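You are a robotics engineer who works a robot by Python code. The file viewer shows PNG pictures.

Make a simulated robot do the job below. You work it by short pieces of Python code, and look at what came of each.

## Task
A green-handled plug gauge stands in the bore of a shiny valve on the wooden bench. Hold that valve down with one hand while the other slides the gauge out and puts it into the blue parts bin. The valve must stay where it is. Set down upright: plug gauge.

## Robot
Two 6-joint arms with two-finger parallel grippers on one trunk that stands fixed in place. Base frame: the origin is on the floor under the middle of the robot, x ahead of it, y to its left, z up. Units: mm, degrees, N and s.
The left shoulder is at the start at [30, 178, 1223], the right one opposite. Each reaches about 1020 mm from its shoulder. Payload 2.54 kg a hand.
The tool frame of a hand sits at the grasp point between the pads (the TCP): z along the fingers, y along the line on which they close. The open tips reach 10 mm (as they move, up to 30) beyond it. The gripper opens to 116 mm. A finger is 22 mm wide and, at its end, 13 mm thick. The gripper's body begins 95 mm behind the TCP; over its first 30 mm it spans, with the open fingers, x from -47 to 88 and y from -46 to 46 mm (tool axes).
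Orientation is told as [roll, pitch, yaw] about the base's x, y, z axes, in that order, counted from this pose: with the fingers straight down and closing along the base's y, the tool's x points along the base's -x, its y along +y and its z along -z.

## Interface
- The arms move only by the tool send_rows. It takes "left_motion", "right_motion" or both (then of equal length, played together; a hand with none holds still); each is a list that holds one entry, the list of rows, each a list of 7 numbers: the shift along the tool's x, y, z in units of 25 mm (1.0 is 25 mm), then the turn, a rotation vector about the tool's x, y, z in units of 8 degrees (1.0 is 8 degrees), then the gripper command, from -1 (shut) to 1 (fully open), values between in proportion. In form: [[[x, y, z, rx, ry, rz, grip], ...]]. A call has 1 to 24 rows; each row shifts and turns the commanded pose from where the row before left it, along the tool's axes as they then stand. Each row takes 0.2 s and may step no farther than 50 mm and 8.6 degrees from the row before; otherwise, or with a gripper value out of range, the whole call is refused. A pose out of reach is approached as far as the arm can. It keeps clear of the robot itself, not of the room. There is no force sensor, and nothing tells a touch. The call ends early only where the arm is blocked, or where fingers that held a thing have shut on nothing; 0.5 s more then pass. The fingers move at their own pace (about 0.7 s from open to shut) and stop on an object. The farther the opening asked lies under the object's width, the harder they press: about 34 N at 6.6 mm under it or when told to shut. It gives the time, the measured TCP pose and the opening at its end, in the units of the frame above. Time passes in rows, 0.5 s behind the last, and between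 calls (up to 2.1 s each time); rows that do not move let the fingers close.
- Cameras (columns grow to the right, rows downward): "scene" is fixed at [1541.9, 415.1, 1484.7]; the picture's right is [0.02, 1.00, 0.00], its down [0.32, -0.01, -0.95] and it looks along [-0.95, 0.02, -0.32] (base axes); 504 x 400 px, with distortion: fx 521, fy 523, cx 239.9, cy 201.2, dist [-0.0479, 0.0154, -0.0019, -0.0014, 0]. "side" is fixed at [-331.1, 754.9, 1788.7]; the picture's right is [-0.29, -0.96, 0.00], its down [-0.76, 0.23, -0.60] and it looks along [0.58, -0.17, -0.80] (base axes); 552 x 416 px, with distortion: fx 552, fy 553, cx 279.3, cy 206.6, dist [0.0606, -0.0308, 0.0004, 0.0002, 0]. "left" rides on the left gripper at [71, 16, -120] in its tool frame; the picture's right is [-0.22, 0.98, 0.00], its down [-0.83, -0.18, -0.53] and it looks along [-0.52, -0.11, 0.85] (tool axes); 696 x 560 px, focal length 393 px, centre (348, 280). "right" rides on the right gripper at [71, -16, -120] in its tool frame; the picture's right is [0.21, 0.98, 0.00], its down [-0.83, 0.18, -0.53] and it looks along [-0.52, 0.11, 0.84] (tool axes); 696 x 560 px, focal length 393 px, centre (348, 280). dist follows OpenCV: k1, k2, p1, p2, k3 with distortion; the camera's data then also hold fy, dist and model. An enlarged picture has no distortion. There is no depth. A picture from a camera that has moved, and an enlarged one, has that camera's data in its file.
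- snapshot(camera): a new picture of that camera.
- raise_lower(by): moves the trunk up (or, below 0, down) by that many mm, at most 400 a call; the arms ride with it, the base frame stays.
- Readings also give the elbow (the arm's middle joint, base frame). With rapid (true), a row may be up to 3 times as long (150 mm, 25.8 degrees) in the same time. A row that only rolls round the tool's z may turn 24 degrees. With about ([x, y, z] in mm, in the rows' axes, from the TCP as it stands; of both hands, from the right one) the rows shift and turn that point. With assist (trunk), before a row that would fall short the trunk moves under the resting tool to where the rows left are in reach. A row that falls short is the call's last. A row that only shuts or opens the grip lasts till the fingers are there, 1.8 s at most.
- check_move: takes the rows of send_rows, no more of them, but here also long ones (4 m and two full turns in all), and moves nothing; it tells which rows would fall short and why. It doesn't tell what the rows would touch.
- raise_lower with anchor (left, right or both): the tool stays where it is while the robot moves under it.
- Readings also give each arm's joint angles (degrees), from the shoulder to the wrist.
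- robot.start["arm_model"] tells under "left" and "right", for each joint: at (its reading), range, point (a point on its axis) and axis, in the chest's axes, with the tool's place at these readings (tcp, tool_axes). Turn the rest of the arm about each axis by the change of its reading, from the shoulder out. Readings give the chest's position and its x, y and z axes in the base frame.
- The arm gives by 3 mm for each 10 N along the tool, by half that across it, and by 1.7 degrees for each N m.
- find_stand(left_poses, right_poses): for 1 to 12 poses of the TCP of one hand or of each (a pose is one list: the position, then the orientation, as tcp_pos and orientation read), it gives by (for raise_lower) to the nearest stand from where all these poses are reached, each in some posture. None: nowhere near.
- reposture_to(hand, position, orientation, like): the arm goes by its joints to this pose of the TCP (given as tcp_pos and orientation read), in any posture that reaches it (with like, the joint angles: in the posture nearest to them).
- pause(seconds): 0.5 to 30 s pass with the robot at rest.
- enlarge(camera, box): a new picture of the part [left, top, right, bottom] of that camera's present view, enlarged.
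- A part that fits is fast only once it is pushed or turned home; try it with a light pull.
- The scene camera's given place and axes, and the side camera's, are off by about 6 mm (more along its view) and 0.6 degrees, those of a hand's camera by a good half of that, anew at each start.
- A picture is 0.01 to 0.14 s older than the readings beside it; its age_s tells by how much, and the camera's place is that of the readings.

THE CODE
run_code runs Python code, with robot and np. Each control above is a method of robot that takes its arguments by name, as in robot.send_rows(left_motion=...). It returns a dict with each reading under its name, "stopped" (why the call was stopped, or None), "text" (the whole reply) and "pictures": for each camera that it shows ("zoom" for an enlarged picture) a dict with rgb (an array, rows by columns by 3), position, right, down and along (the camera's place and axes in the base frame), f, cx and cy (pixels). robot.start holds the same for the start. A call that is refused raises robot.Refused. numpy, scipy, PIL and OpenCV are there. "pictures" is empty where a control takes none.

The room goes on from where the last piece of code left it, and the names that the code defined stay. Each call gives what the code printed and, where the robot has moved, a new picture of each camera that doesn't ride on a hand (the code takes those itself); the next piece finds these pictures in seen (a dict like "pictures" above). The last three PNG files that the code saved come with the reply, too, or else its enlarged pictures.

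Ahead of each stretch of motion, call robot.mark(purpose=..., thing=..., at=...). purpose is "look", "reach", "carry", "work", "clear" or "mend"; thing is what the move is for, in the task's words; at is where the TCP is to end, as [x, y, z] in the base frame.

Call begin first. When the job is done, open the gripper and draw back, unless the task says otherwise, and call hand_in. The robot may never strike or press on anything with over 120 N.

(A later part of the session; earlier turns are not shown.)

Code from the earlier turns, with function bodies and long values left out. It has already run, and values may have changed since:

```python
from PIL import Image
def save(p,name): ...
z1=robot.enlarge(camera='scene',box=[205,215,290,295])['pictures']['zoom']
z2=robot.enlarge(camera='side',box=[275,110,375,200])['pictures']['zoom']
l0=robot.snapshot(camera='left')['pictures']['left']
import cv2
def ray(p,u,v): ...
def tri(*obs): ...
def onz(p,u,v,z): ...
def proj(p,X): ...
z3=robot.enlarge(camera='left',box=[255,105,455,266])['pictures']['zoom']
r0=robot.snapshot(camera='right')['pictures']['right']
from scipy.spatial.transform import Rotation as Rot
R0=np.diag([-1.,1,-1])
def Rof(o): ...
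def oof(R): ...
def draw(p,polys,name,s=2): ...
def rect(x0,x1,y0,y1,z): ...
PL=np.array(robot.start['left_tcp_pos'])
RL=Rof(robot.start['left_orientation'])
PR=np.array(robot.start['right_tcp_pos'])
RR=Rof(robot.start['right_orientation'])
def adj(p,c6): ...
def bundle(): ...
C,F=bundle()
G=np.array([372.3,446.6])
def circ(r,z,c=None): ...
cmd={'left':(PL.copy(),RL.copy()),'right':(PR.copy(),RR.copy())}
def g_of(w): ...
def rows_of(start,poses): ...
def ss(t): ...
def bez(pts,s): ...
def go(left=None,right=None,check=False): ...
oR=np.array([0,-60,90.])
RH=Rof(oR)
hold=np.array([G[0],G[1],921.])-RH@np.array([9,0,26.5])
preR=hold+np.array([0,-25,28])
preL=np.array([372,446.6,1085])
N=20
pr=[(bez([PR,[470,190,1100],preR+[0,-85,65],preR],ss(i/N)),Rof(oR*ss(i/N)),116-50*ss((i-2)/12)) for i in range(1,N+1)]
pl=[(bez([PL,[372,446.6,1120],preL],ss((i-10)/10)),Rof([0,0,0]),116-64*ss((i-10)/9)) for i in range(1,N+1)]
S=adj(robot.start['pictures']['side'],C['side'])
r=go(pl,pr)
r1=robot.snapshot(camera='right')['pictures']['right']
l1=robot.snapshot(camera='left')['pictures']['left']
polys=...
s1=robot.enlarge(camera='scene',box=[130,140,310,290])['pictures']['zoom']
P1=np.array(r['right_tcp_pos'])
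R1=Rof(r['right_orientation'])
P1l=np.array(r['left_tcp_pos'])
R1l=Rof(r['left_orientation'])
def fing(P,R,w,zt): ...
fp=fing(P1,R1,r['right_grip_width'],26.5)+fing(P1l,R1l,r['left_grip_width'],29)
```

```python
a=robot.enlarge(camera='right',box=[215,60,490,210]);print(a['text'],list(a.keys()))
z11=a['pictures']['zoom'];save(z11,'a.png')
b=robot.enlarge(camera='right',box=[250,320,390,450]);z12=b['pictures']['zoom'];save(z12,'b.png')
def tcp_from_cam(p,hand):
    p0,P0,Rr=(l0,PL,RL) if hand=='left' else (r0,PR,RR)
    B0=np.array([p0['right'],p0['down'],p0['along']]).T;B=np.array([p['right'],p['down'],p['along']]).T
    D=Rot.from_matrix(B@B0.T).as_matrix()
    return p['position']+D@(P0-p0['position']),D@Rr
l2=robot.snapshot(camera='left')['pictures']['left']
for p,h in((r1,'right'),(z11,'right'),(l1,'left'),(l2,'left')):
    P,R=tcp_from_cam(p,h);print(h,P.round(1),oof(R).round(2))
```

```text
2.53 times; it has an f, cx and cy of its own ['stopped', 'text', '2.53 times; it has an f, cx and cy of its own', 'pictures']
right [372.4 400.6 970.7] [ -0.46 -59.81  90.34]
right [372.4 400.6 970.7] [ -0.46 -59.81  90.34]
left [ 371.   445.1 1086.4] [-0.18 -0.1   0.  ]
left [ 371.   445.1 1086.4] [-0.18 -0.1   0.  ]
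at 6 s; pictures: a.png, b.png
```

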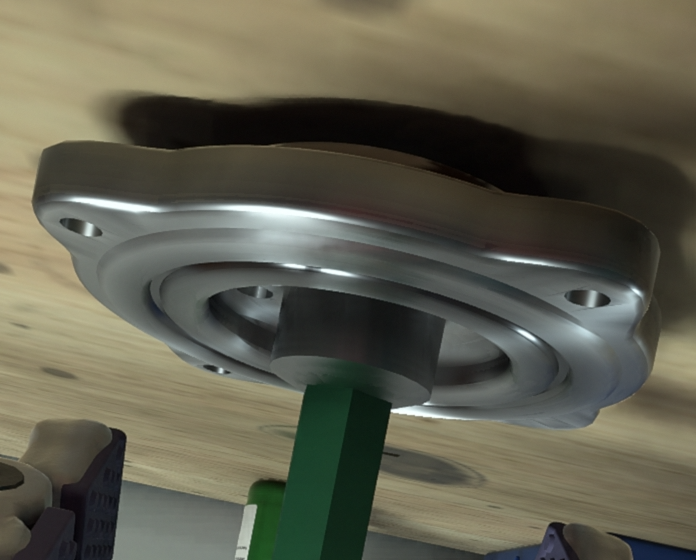

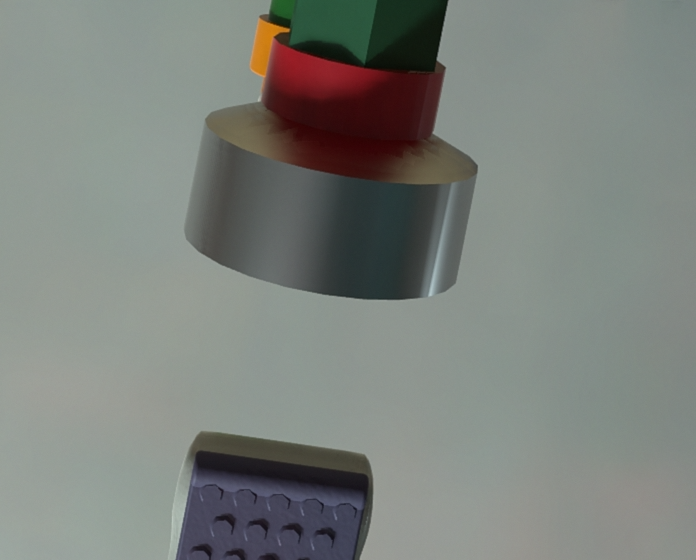

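```python
A=cmd['right'][0];T=A+np.array([-1.0,27,-26]);E=T+np.array([0,0,-6.0])
pr=[(bez([A,A+[-1,20,-6],T+[0,0,14],T],s),RH,66) for s in (0.1,0.3,0.55,0.78,0.92,1.0)]+[(T+(E-T)*s,RH,66) for s in (0.4,0.72,1,1)]
A=cmd['left'][0];gl=A+np.array([1.7,1.1,-51.5])
pl=[(bez([A,gl+[0,0,35],gl+[0,0,17],gl],ss(i/10)),R0,52) for i in range(1,11)]
robot.mark(purpose='reach',thing='shiny valve',at=[float(a) for a in E])
r=go(pl,pr);print(E,gl)
def views(box=[195,195,295,290]):
    global rc,lc,sc
    rc=robot.snapshot(camera='right')['pictures']['right'];lc=robot.snapshot(camera='left')['pictures']['left'];sc=robot.enlarge(camera='scene',box=box)['pictures']['zoom']
    for p,h in((rc,'right'),(lc,'left')):
        P,R=tcp_from_cam(p,h);print(h,P.round(1),oof(R).round(2))
    draw(adj(rc,C['right']),polys[3:],'a.png');draw(adj(lc,C['left']),polys[3:],'b.png');draw(adj(sc,C['scene']),polys[3:],'c.png')
views()
```

```text
left_motion 10 max step 7.7 0.0
right_motion 10 max step 9.8 0.0
time: 8.3
left_tcp_pos: [370.9, 445.4, 1037.5]
left_orientation: [-0.2, -0.4, 0.0]
left_grip_width: 50.8
left_joint angles: [38.3, 23.0, 0.0, 143.9, 0.3, 89.8, -38.3]
left_elbow: [136.8, 262.7, 1546.7]
right_tcp_pos: [372.1, 428.3, 944.0]
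right_orientation: [-0.1, -60.9, 89.8]
right_grip_width: 65.9
right_joint angles: [-49.0, 64.3, 0.0, 162.2, 49.7, 48.5, -60.8]
right_elbow: [239.2, 60.2, 1374.3]
left joints allow a turn about the tool's z of: [130.0, -210.0]
right joints allow a turn about the tool's z of: [230.0, -110.0]
trunk travel left (down, up): [-271.0, 269.0]
chest position: [2.0, 2.5, 1221.4]
chest axes: [[1.0, 0.0, -0.0016], [0.0, 1.0, -0.0014], [0.0016, 0.0014, 1.0]]
[371.3        430.1503268  938.04422863] [ 373.7  447.7 1033.5]
right [372.6 429.3 943.6] [-5.000e-02 -6.090e+01  8.977e+01]
left [ 371.   446.  1036.5] [-0.19 -0.17  0.02]
at 8 s; pictures: scene, side, a.png, b.png, c.png
```

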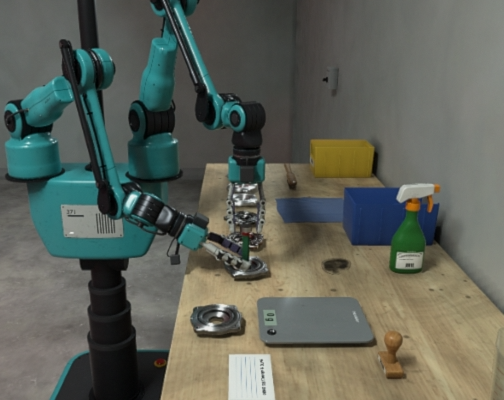

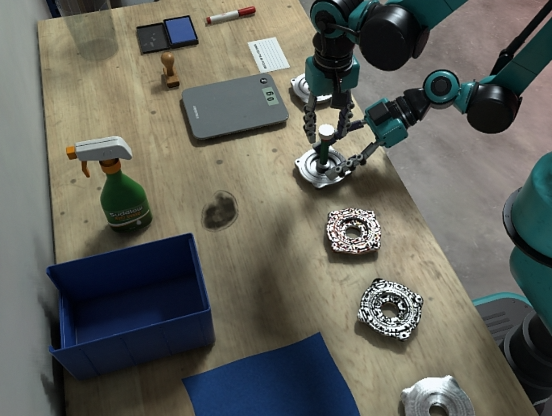

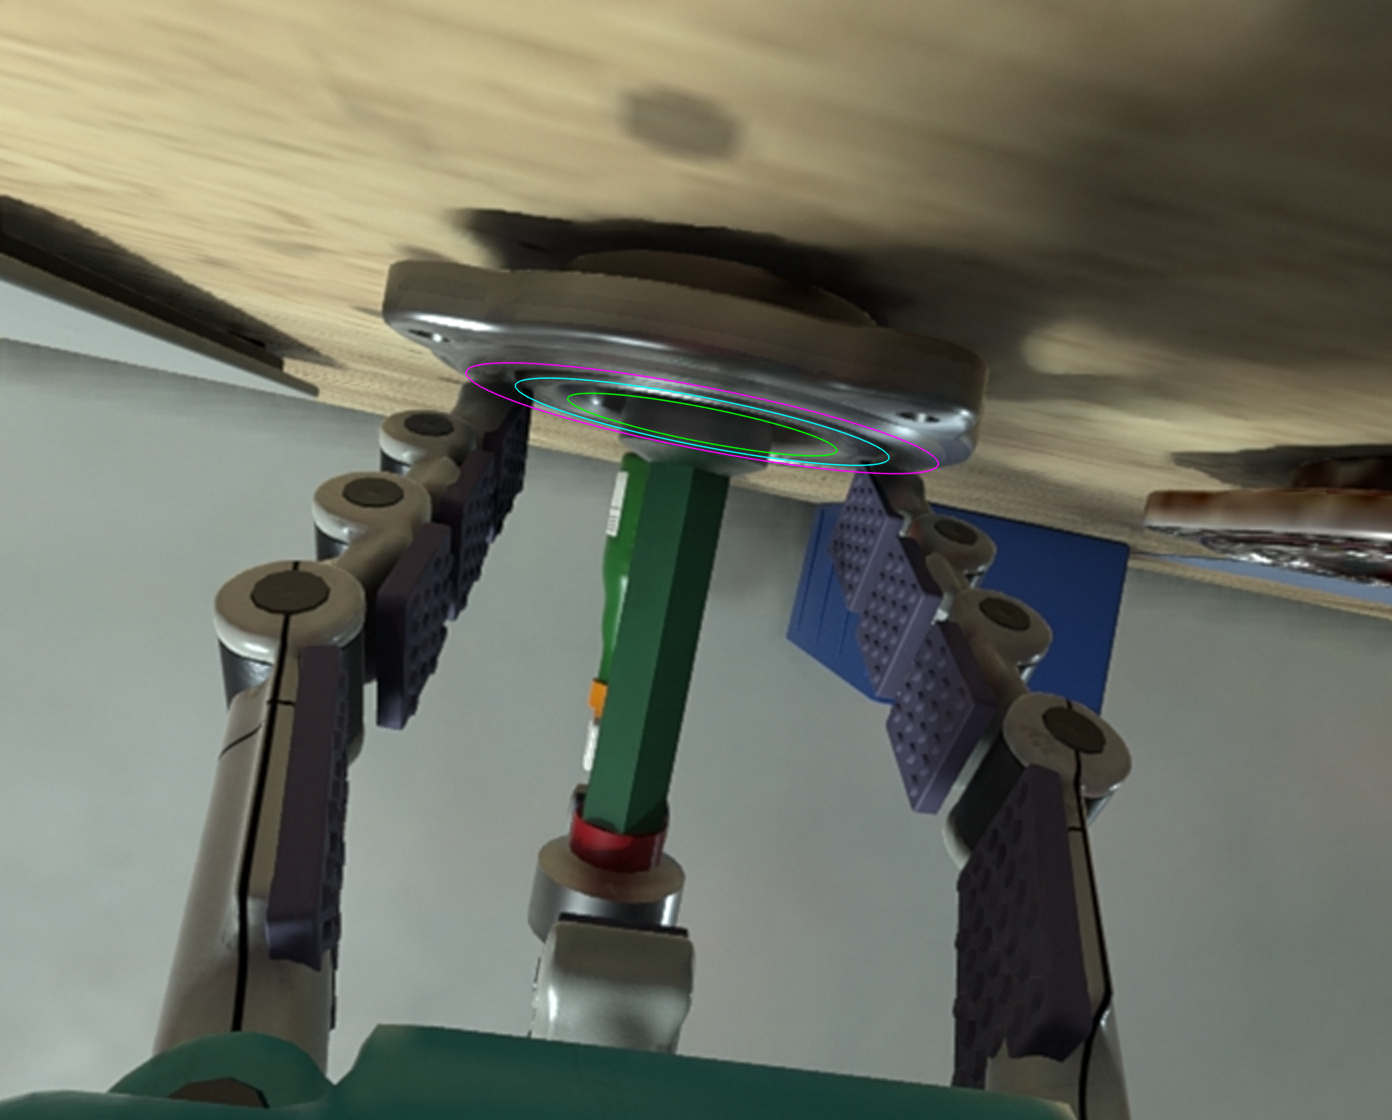

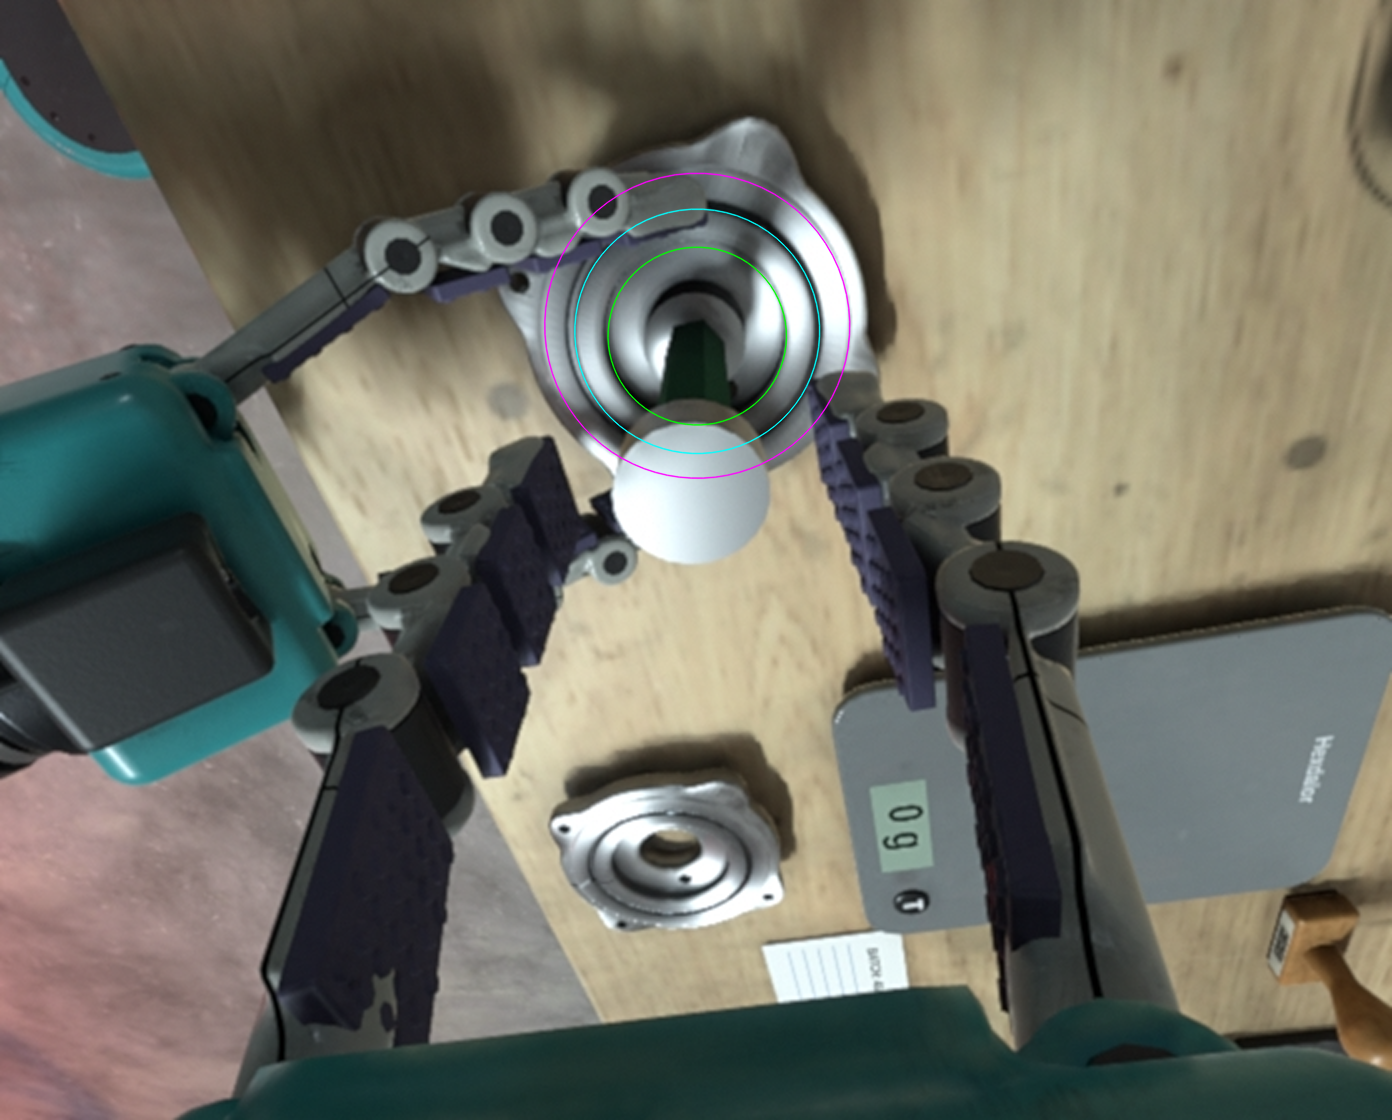

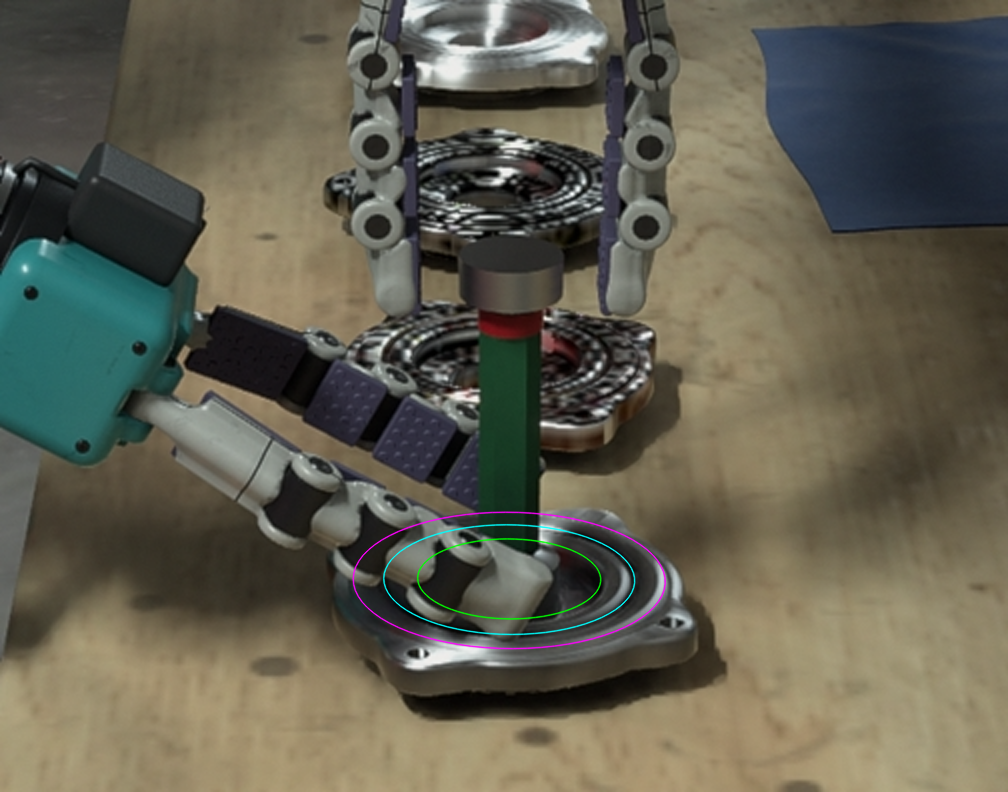

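```python
A=cmd['left'][0];g2=A+np.array([0.4,0,-2.5])
robot.mark(purpose='reach',thing='plug gauge',at=[float(a) for a in g2])
r=go([(g2,R0,38),(g2,R0,0),(g2,R0,0)])
rg=r
sg=robot.enlarge(camera='scene',box=[195,195,295,290])['pictures']['zoom'];lg=robot.snapshot(camera='left')['pictures']['left']
if 25<r['left_grip_width']<32 and r['right_orientation'][1]<-60.5:
    robot.mark(purpose='work',thing='plug gauge',at=[float(a) for a in g2+[0,0,40]])
    r=go([(g2+[0,0,z],R0,0) for z in (1.5,4,7.5,11.5,16,21,27,34,40)])
views()
```

```text
left_motion 3 max step 2.5 0.0
time: 9.5
left_tcp_pos: [372.8, 446.2, 1035.0]
left_orientation: [-0.1, -0.4, 0.0]
left_grip_width: 29.6
left_joint angles: [38.1, 23.4, 0.0, 144.3, 0.3, 89.7, -38.1]
left_elbow: [141.0, 264.0, 1544.8]
right_tcp_pos: [372.1, 428.3, 944.0]
right_orientation: [0.0, -61.0, 89.8]
right_grip_width: 65.9
right_joint angles: [-49.0, 64.3, 0.0, 162.2, 49.7, 48.5, -60.8]
right_elbow: [239.2, 60.2, 1374.3]
left joints allow a turn about the tool's z of: [130.0, -210.0]
trunk travel left (down, up): [-271.0, 269.0]
chest position: [1.9, 2.4, 1221.3]
chest axes: [[1.0, 0.0, -0.0015], [0.0, 1.0, -0.0012], [0.0015, 0.0012, 1.0]]
left_motion 9 max step 7.0 0.0
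time: 11.9
left_tcp_pos: [371.5, 446.2, 1073.6]
left_orientation: [0.1, -0.1, 0.0]
left_grip_width: 29.6
left_joint angles: [38.1, 17.8, 0.0, 136.8, 0.0, 89.8, -38.1]
left_elbow: [115.7, 246.3, 1559.4]
right_tcp_pos: [372.1, 428.3, 944.1]
right_orientation: [0.0, -60.9, 89.8]
right_grip_width: 65.9
right_joint angles: [-49.0, 64.3, 0.0, 162.2, 49.7, 48.5, -60.8]
right_elbow: [239.2, 60.2, 1374.3]
left joints allow a turn about the tool's z of: [130.0, -210.0]
trunk travel left (down, up): [-271.0, 269.0]
chest position: [2.1, 2.6, 1221.3]
chest axes: [[1.0, 0.0, -0.0017], [0.0, 1.0, -0.0014], [0.0017, 0.0014, 1.0]]
right [372.6 429.3 943.6] [-5.000e-02 -6.086e+01  8.977e+01]
left [ 371.8  446.2 1072.2] [0.12 0.08 0.01]
at 12 s; pictures: scene, side, a.png, b.png, c.png
```

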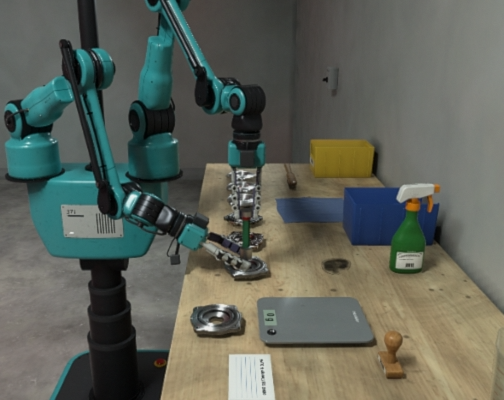

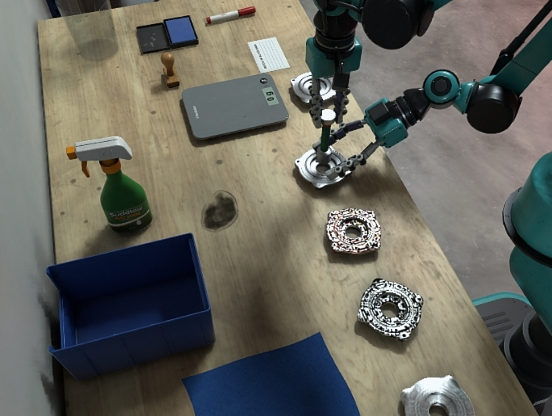

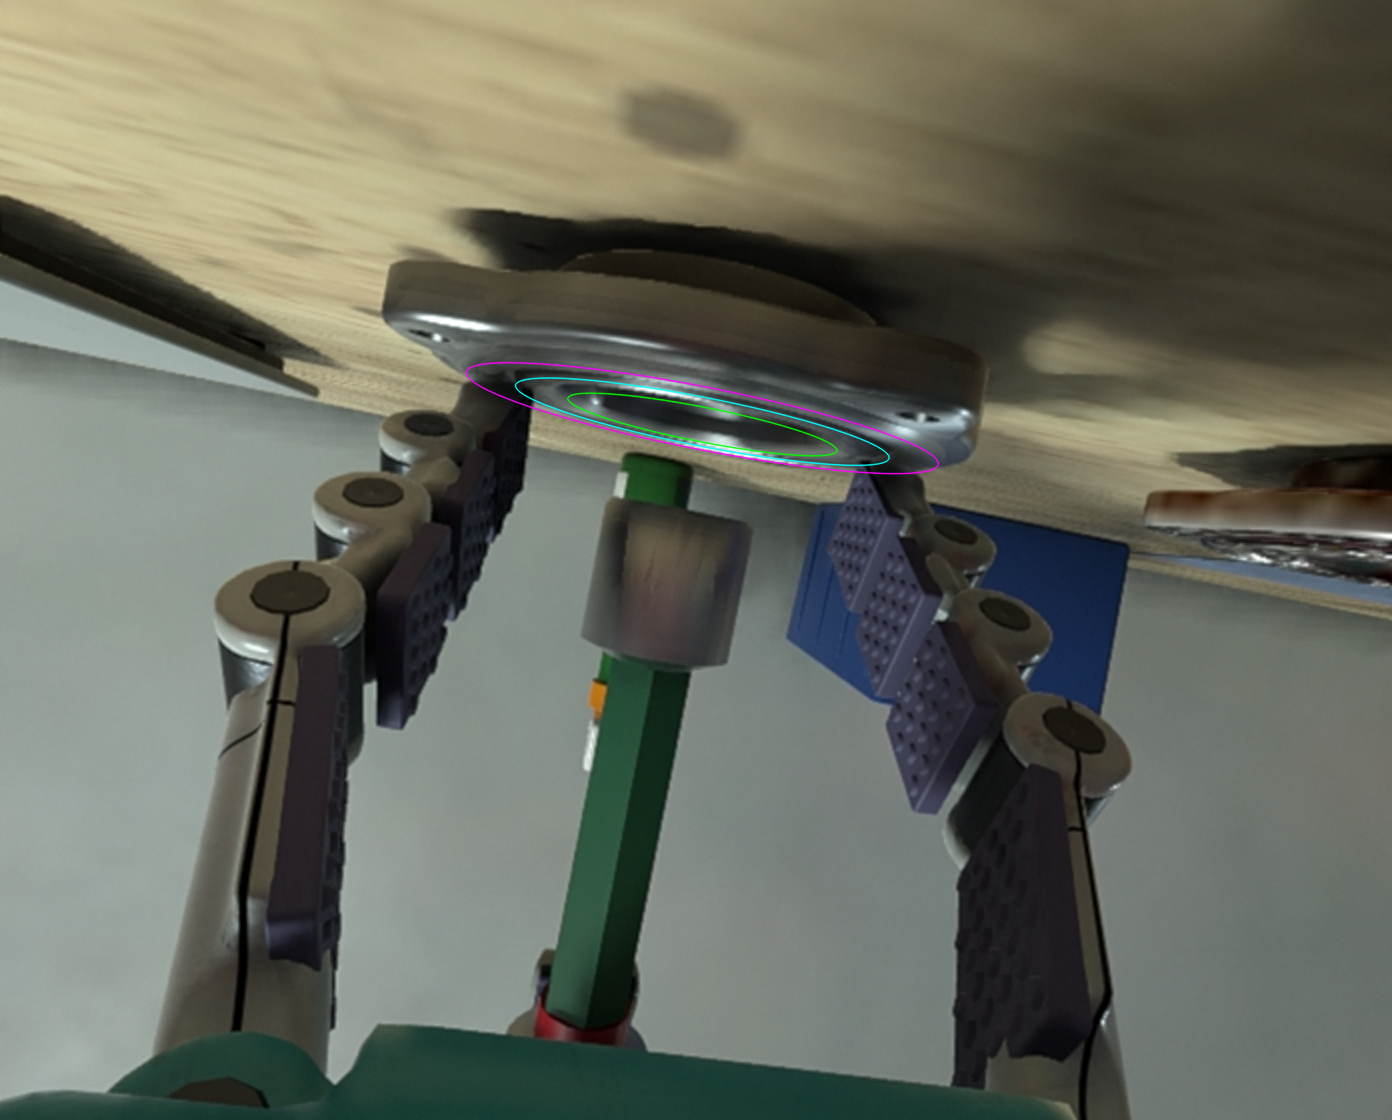

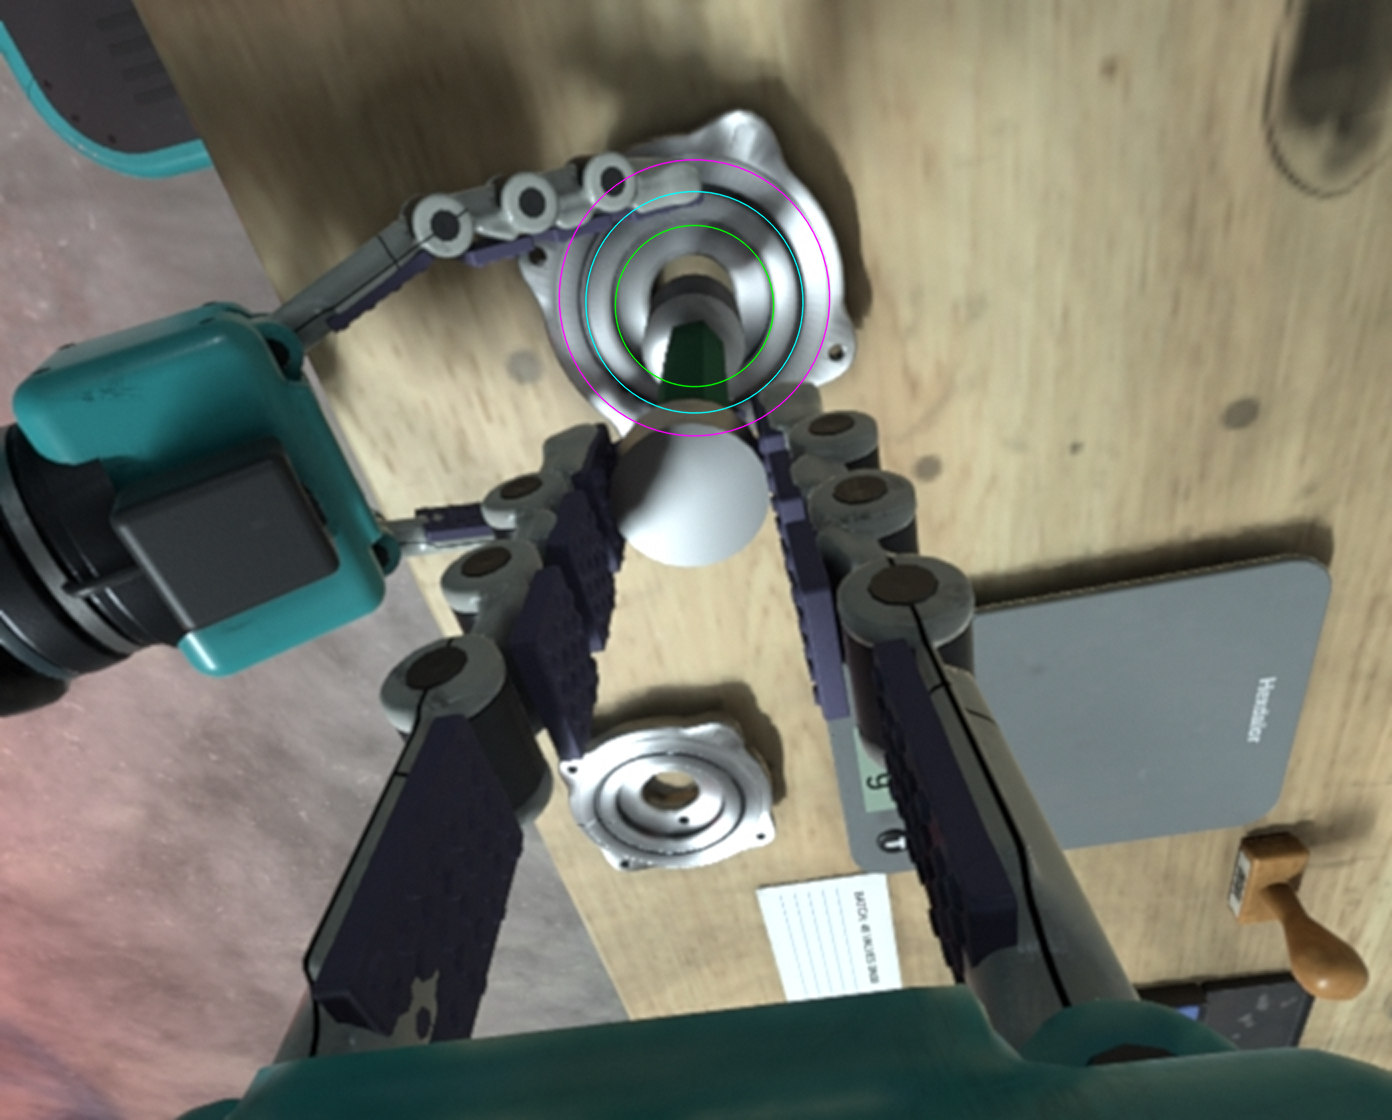

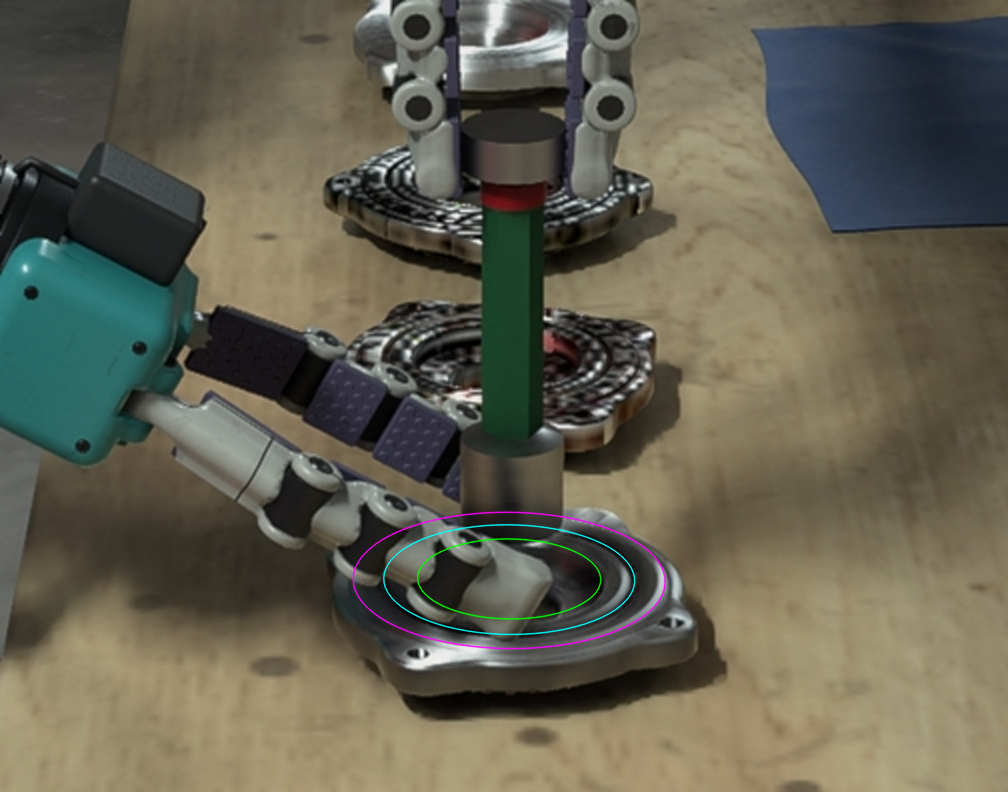

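```python
zr=robot.enlarge(camera='right',box=[180,220,480,530])['pictures']['zoom']
zs=robot.enlarge(camera='scene',box=[205,200,290,268])['pictures']['zoom']
pp=[(circ(15,z),(255,0,0)) for z in (1062.5,1050.5,963,936)]
draw(adj(zr,C['right']),pp,'a.png');draw(adj(zs,C['scene']),pp,'b.png')
A=cmd['left'][0];print(A)
B=np.array([142,845,1075.])
N=22
pts=[A,A+[0,10,120],A+[-70,140,170],B+[25,-45,200],B+[0,0,160],B+[0,0,70],B]
sv=np.linspace(0,1,400);cur=np.array([bez(pts,s) for s in sv]);L=np.r_[0,np.cumsum(np.linalg.norm(np.diff(cur,axis=0),axis=1))]
pl=[(bez(pts,np.interp(ss(i/N)*L[-1],L,sv)),R0,0) for i in range(1,N+1)]
for p in pl: print(p[0].round(0),'bottom',round(p[0][2]-135))
go(pl,check=True)
```

```text
[ 374.1  447.7 1071. ]
[ 374.  448. 1075.] bottom 940
[ 374.  450. 1086.] bottom 951
[ 372.  454. 1102.] bottom 967
[ 367.  464. 1123.] bottom 988
[ 359.  479. 1144.] bottom 1009
[ 347.  501. 1165.] bottom 1030
[ 332.  528. 1183.] bottom 1048
[ 315.  559. 1199.] bottom 1064
[ 295.  592. 1212.] bottom 1077
[ 274.  628. 1222.] bottom 1087
[ 252.  664. 1228.] bottom 1093
[ 230.  701. 1232.] bottom 1097
[ 208.  737. 1231.] bottom 1096
[ 187.  771. 1224.] bottom 1089
[ 168.  802. 1209.] bottom 1074
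[ 154.  825. 1186.] bottom 1051
[ 146.  838. 1157.] bottom 1022
[ 143.  843. 1130.] bottom 995
[ 142.  845. 1107.] bottom 972
[ 142.  845. 1090.] bottom 955
[ 142.  845. 1079.] bottom 944
[ 142.  845. 1075.] bottom 940
left_motion 22 max step 43.0 0.0
every row is in reach
at 12 s; pictures: scene, side, a.png, b.png
```

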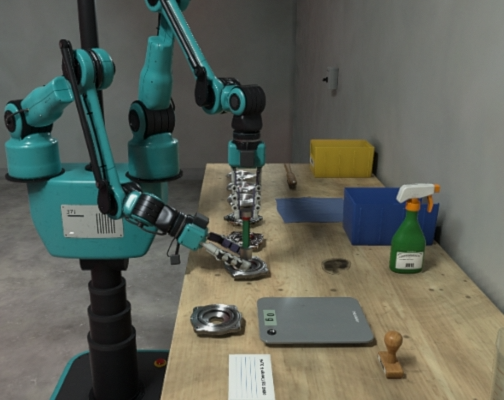

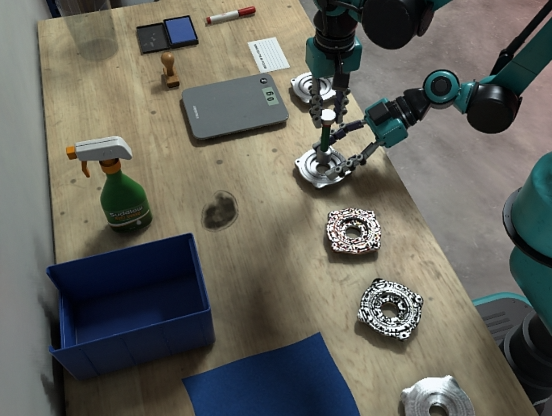

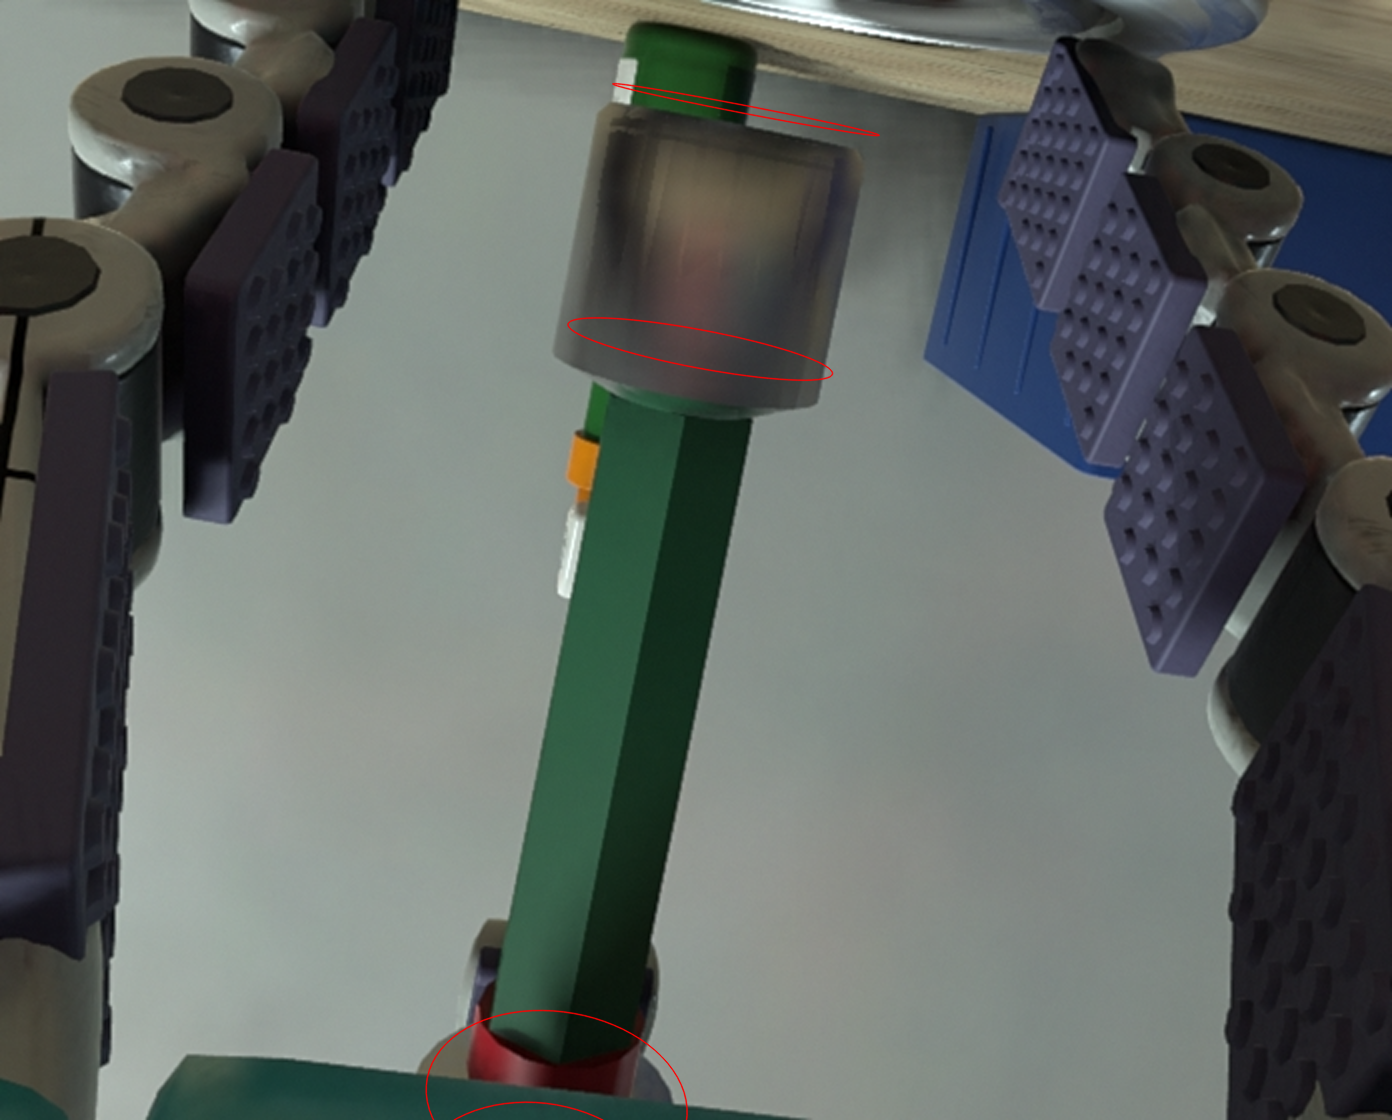

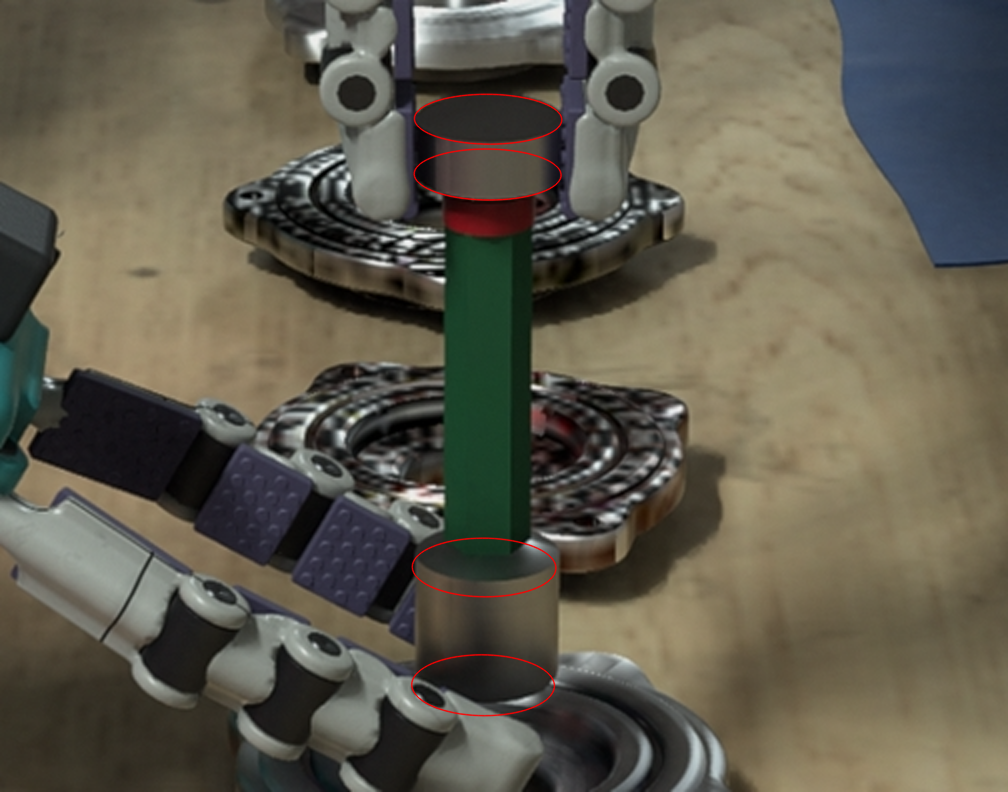

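```python
B=np.array([143,845,1052.]);N=22
pts=[A,A+[0,10,115],A+[-70,140,160],B+[25,-45,210],B+[0,0,175],B+[0,0,80],B]
cur=np.array([bez(pts,s) for s in sv]);L=np.r_[0,np.cumsum(np.linalg.norm(np.diff(cur,axis=0),axis=1))]
pl=[(bez(pts,np.interp(ss(i/N)*L[-1],L,sv)),R0,0) for i in range(1,N+1)]
m=(cur[:,1]>715)&(cur[:,1]<785);print('least height over rim',cur[m,2].min()-135-1024)
assert cur[m,2].min()-135-1024>25
robot.mark(purpose='carry',thing='plug gauge',at=[142,845,1037])
r=go(pl)
lb=robot.snapshot(camera='left')['pictures']['left'];sb=robot.enlarge(camera='side',box=[30,200,245,390])['pictures']['zoom'];cb=robot.enlarge(camera='scene',box=[330,140,460,260])['pictures']['zoom']
P,R=tcp_from_cam(lb,'left');print(P.round(1),oof(R).round(2))
def bright(p,g=0.6):
    q=dict(p);q['rgb']=(255*(np.asarray(p['rgb'])/255.)**g).astype(np.uint8);return q
draw(bright(lb),[],'a.png');draw(bright(sb),[],'b.png');draw(cb,[],'c.png')
```

```text
least height over rim 48.93784015939582
left_motion 22 max step 43.4 0.0
time: 16.8
left_tcp_pos: [142.3, 844.8, 1055.5]
left_orientation: [0.1, -0.1, 0.0]
left_grip_width: 29.6
left_joint angles: [80.6, 51.2, 0.0, 115.4, 0.1, 89.8, -80.6]
left_elbow: [72.7, 445.3, 1445.2]
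right_tcp_pos: [372.1, 428.3, 944.1]
right_orientation: [0.0, -60.9, 89.8]
right_grip_width: 65.9
right_joint angles: [-48.8, 64.2, 0.0, 162.4, 49.9, 48.6, -60.9]
right_elbow: [240.4, 61.6, 1376.6]
left joints allow a turn about the tool's z of: [90.0, -250.0]
trunk travel left (down, up): [-271.0, 269.0]
chest position: [1.6, 2.9, 1222.5]
chest axes: [[1.0, 0.0, -0.0011], [0.0, 1.0, -0.003], [0.0011, 0.003, 1.0]]
[ 141.1  842.6 1055.3] [ 0.16 -0.01 -0.01]
at 17 s; pictures: scene, side, a.png, b.png, c.png
```

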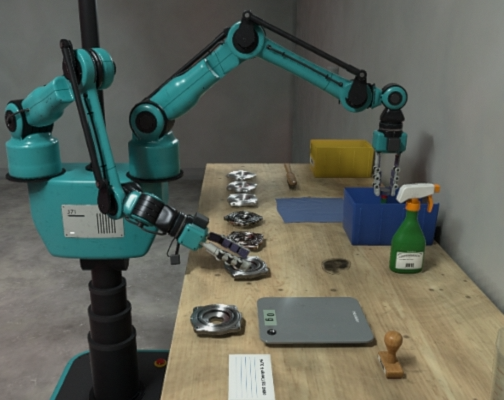

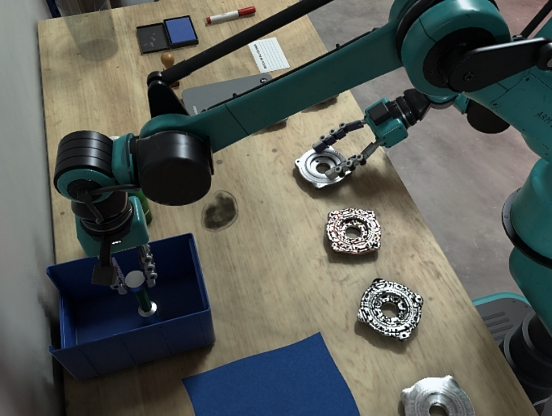

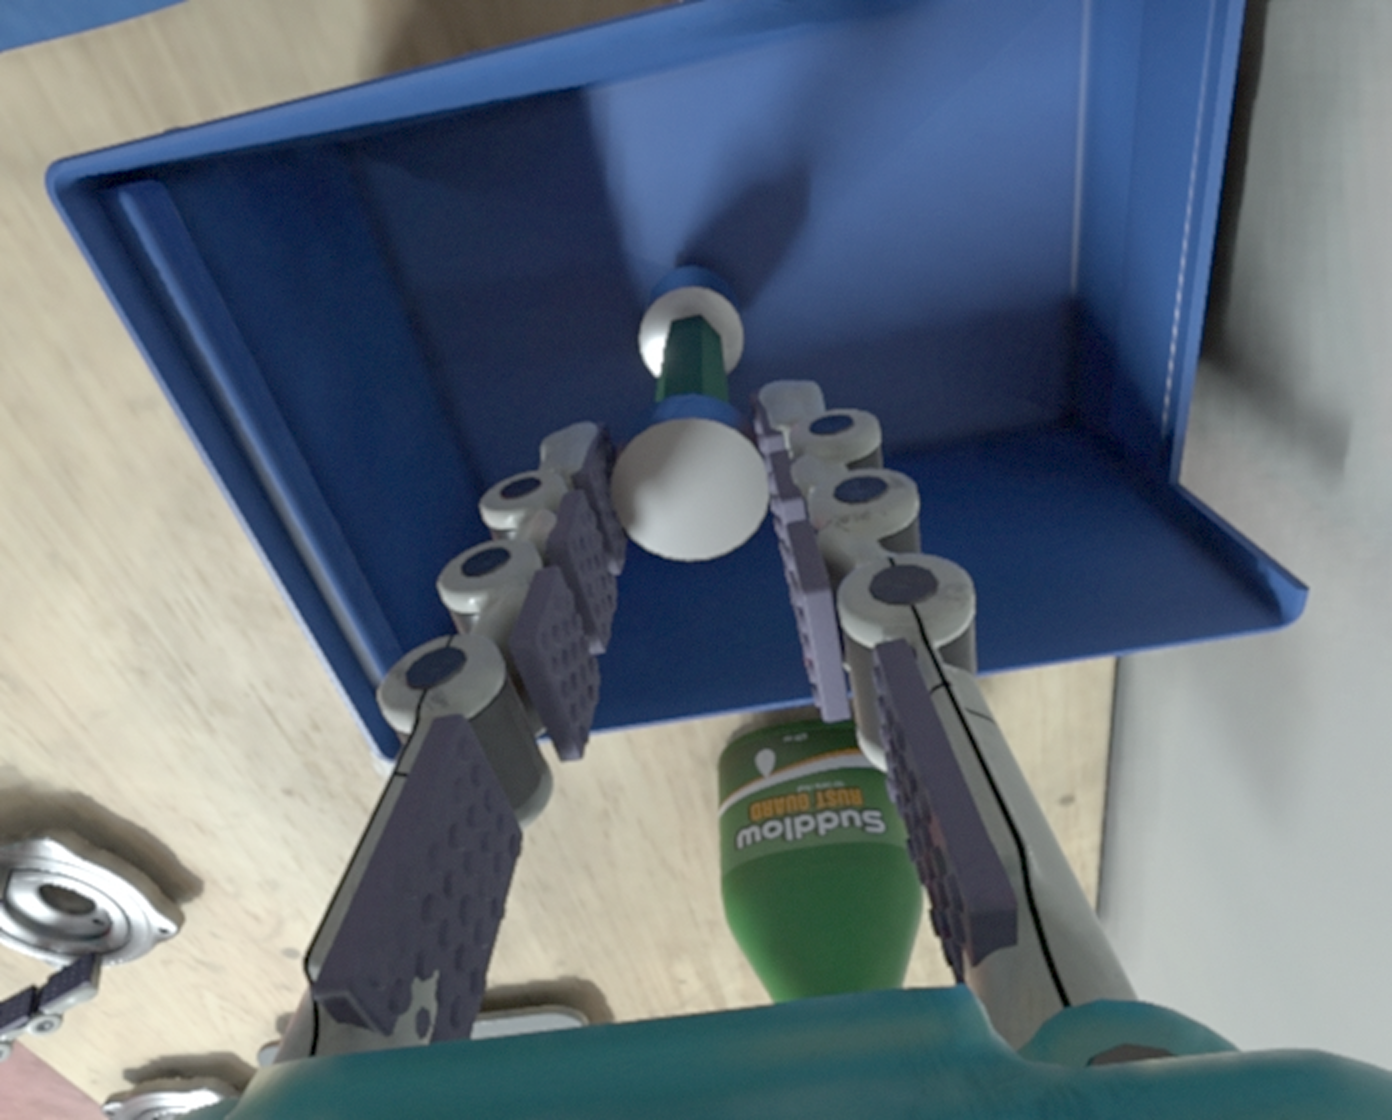

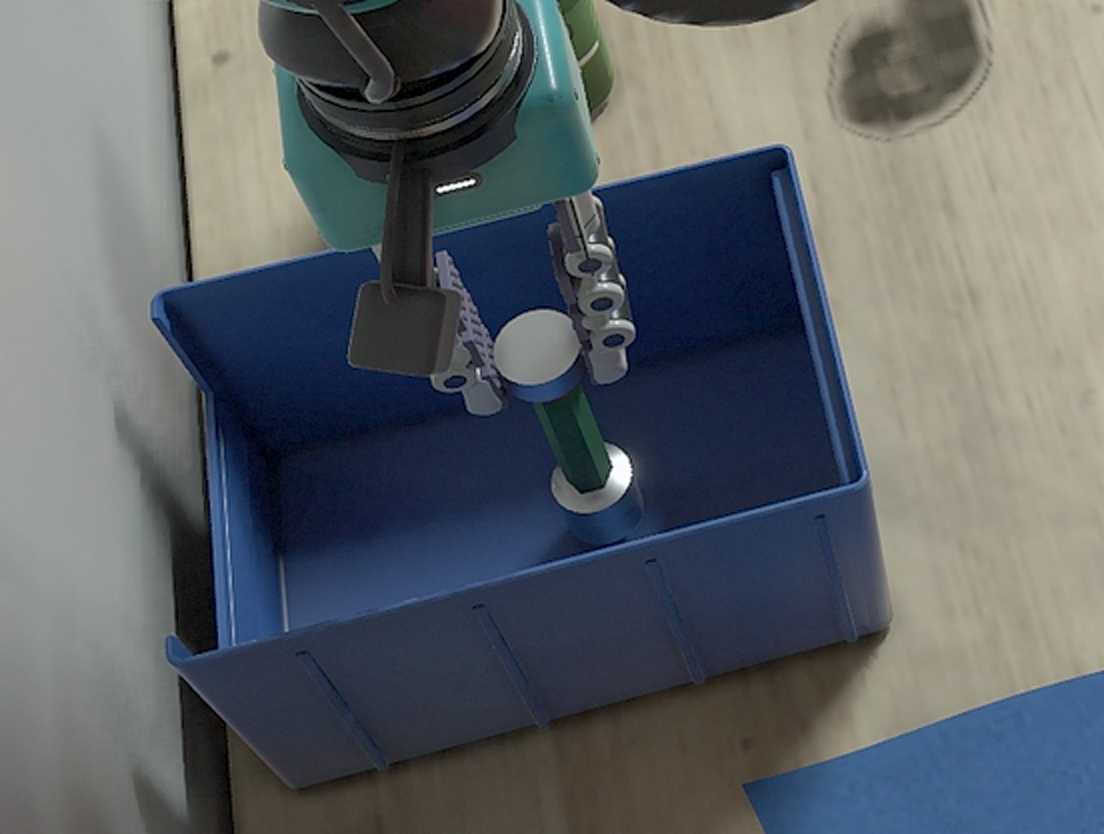

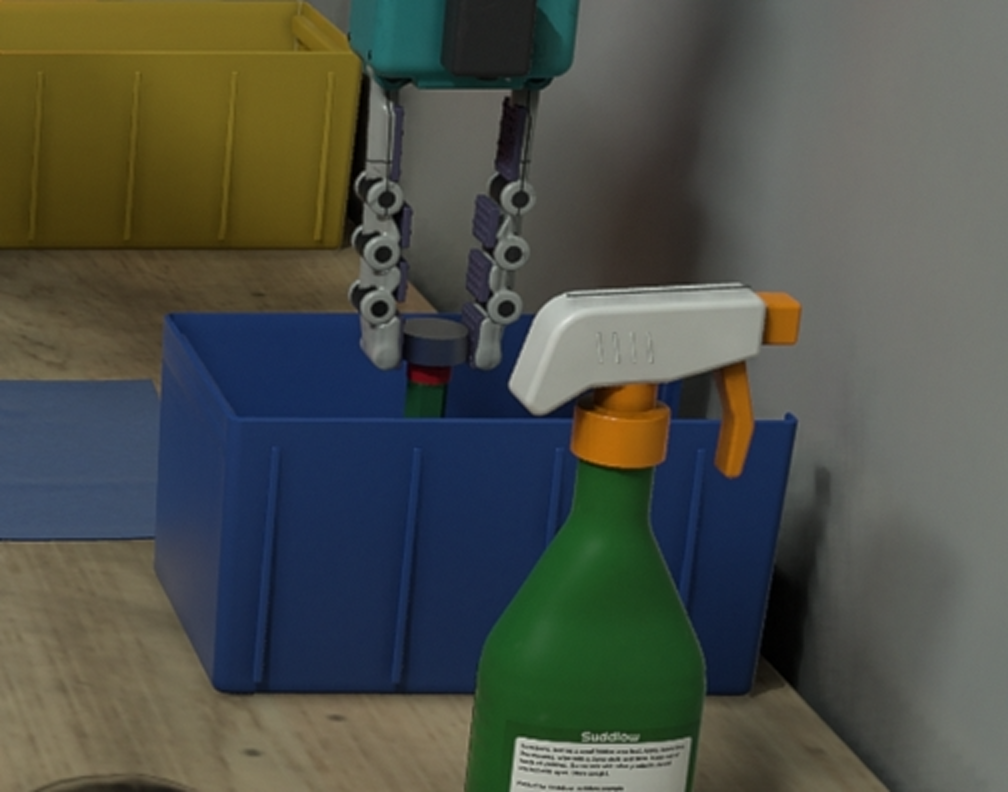

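```python
crop=lambda p:cv2.resize(np.asarray(bright(p,.8)['rgb'])[120:300,285:410].astype(np.uint8),None,fx=4,fy=4,interpolation=cv2.INTER_CUBIC)
Image.fromarray(np.hstack([crop(lg),crop(lc),crop(lb)])).save('a.png')
ze=robot.enlarge(camera='left',box=[240,120,450,290])['pictures']['zoom']
se=robot.enlarge(camera='side',box=[95,255,187,325])['pictures']['zoom']
draw(bright(ze),[],'b.png');draw(bright(se),[],'c.png')
```

```text
at 17 s; pictures: a.png, b.png, c.png
```

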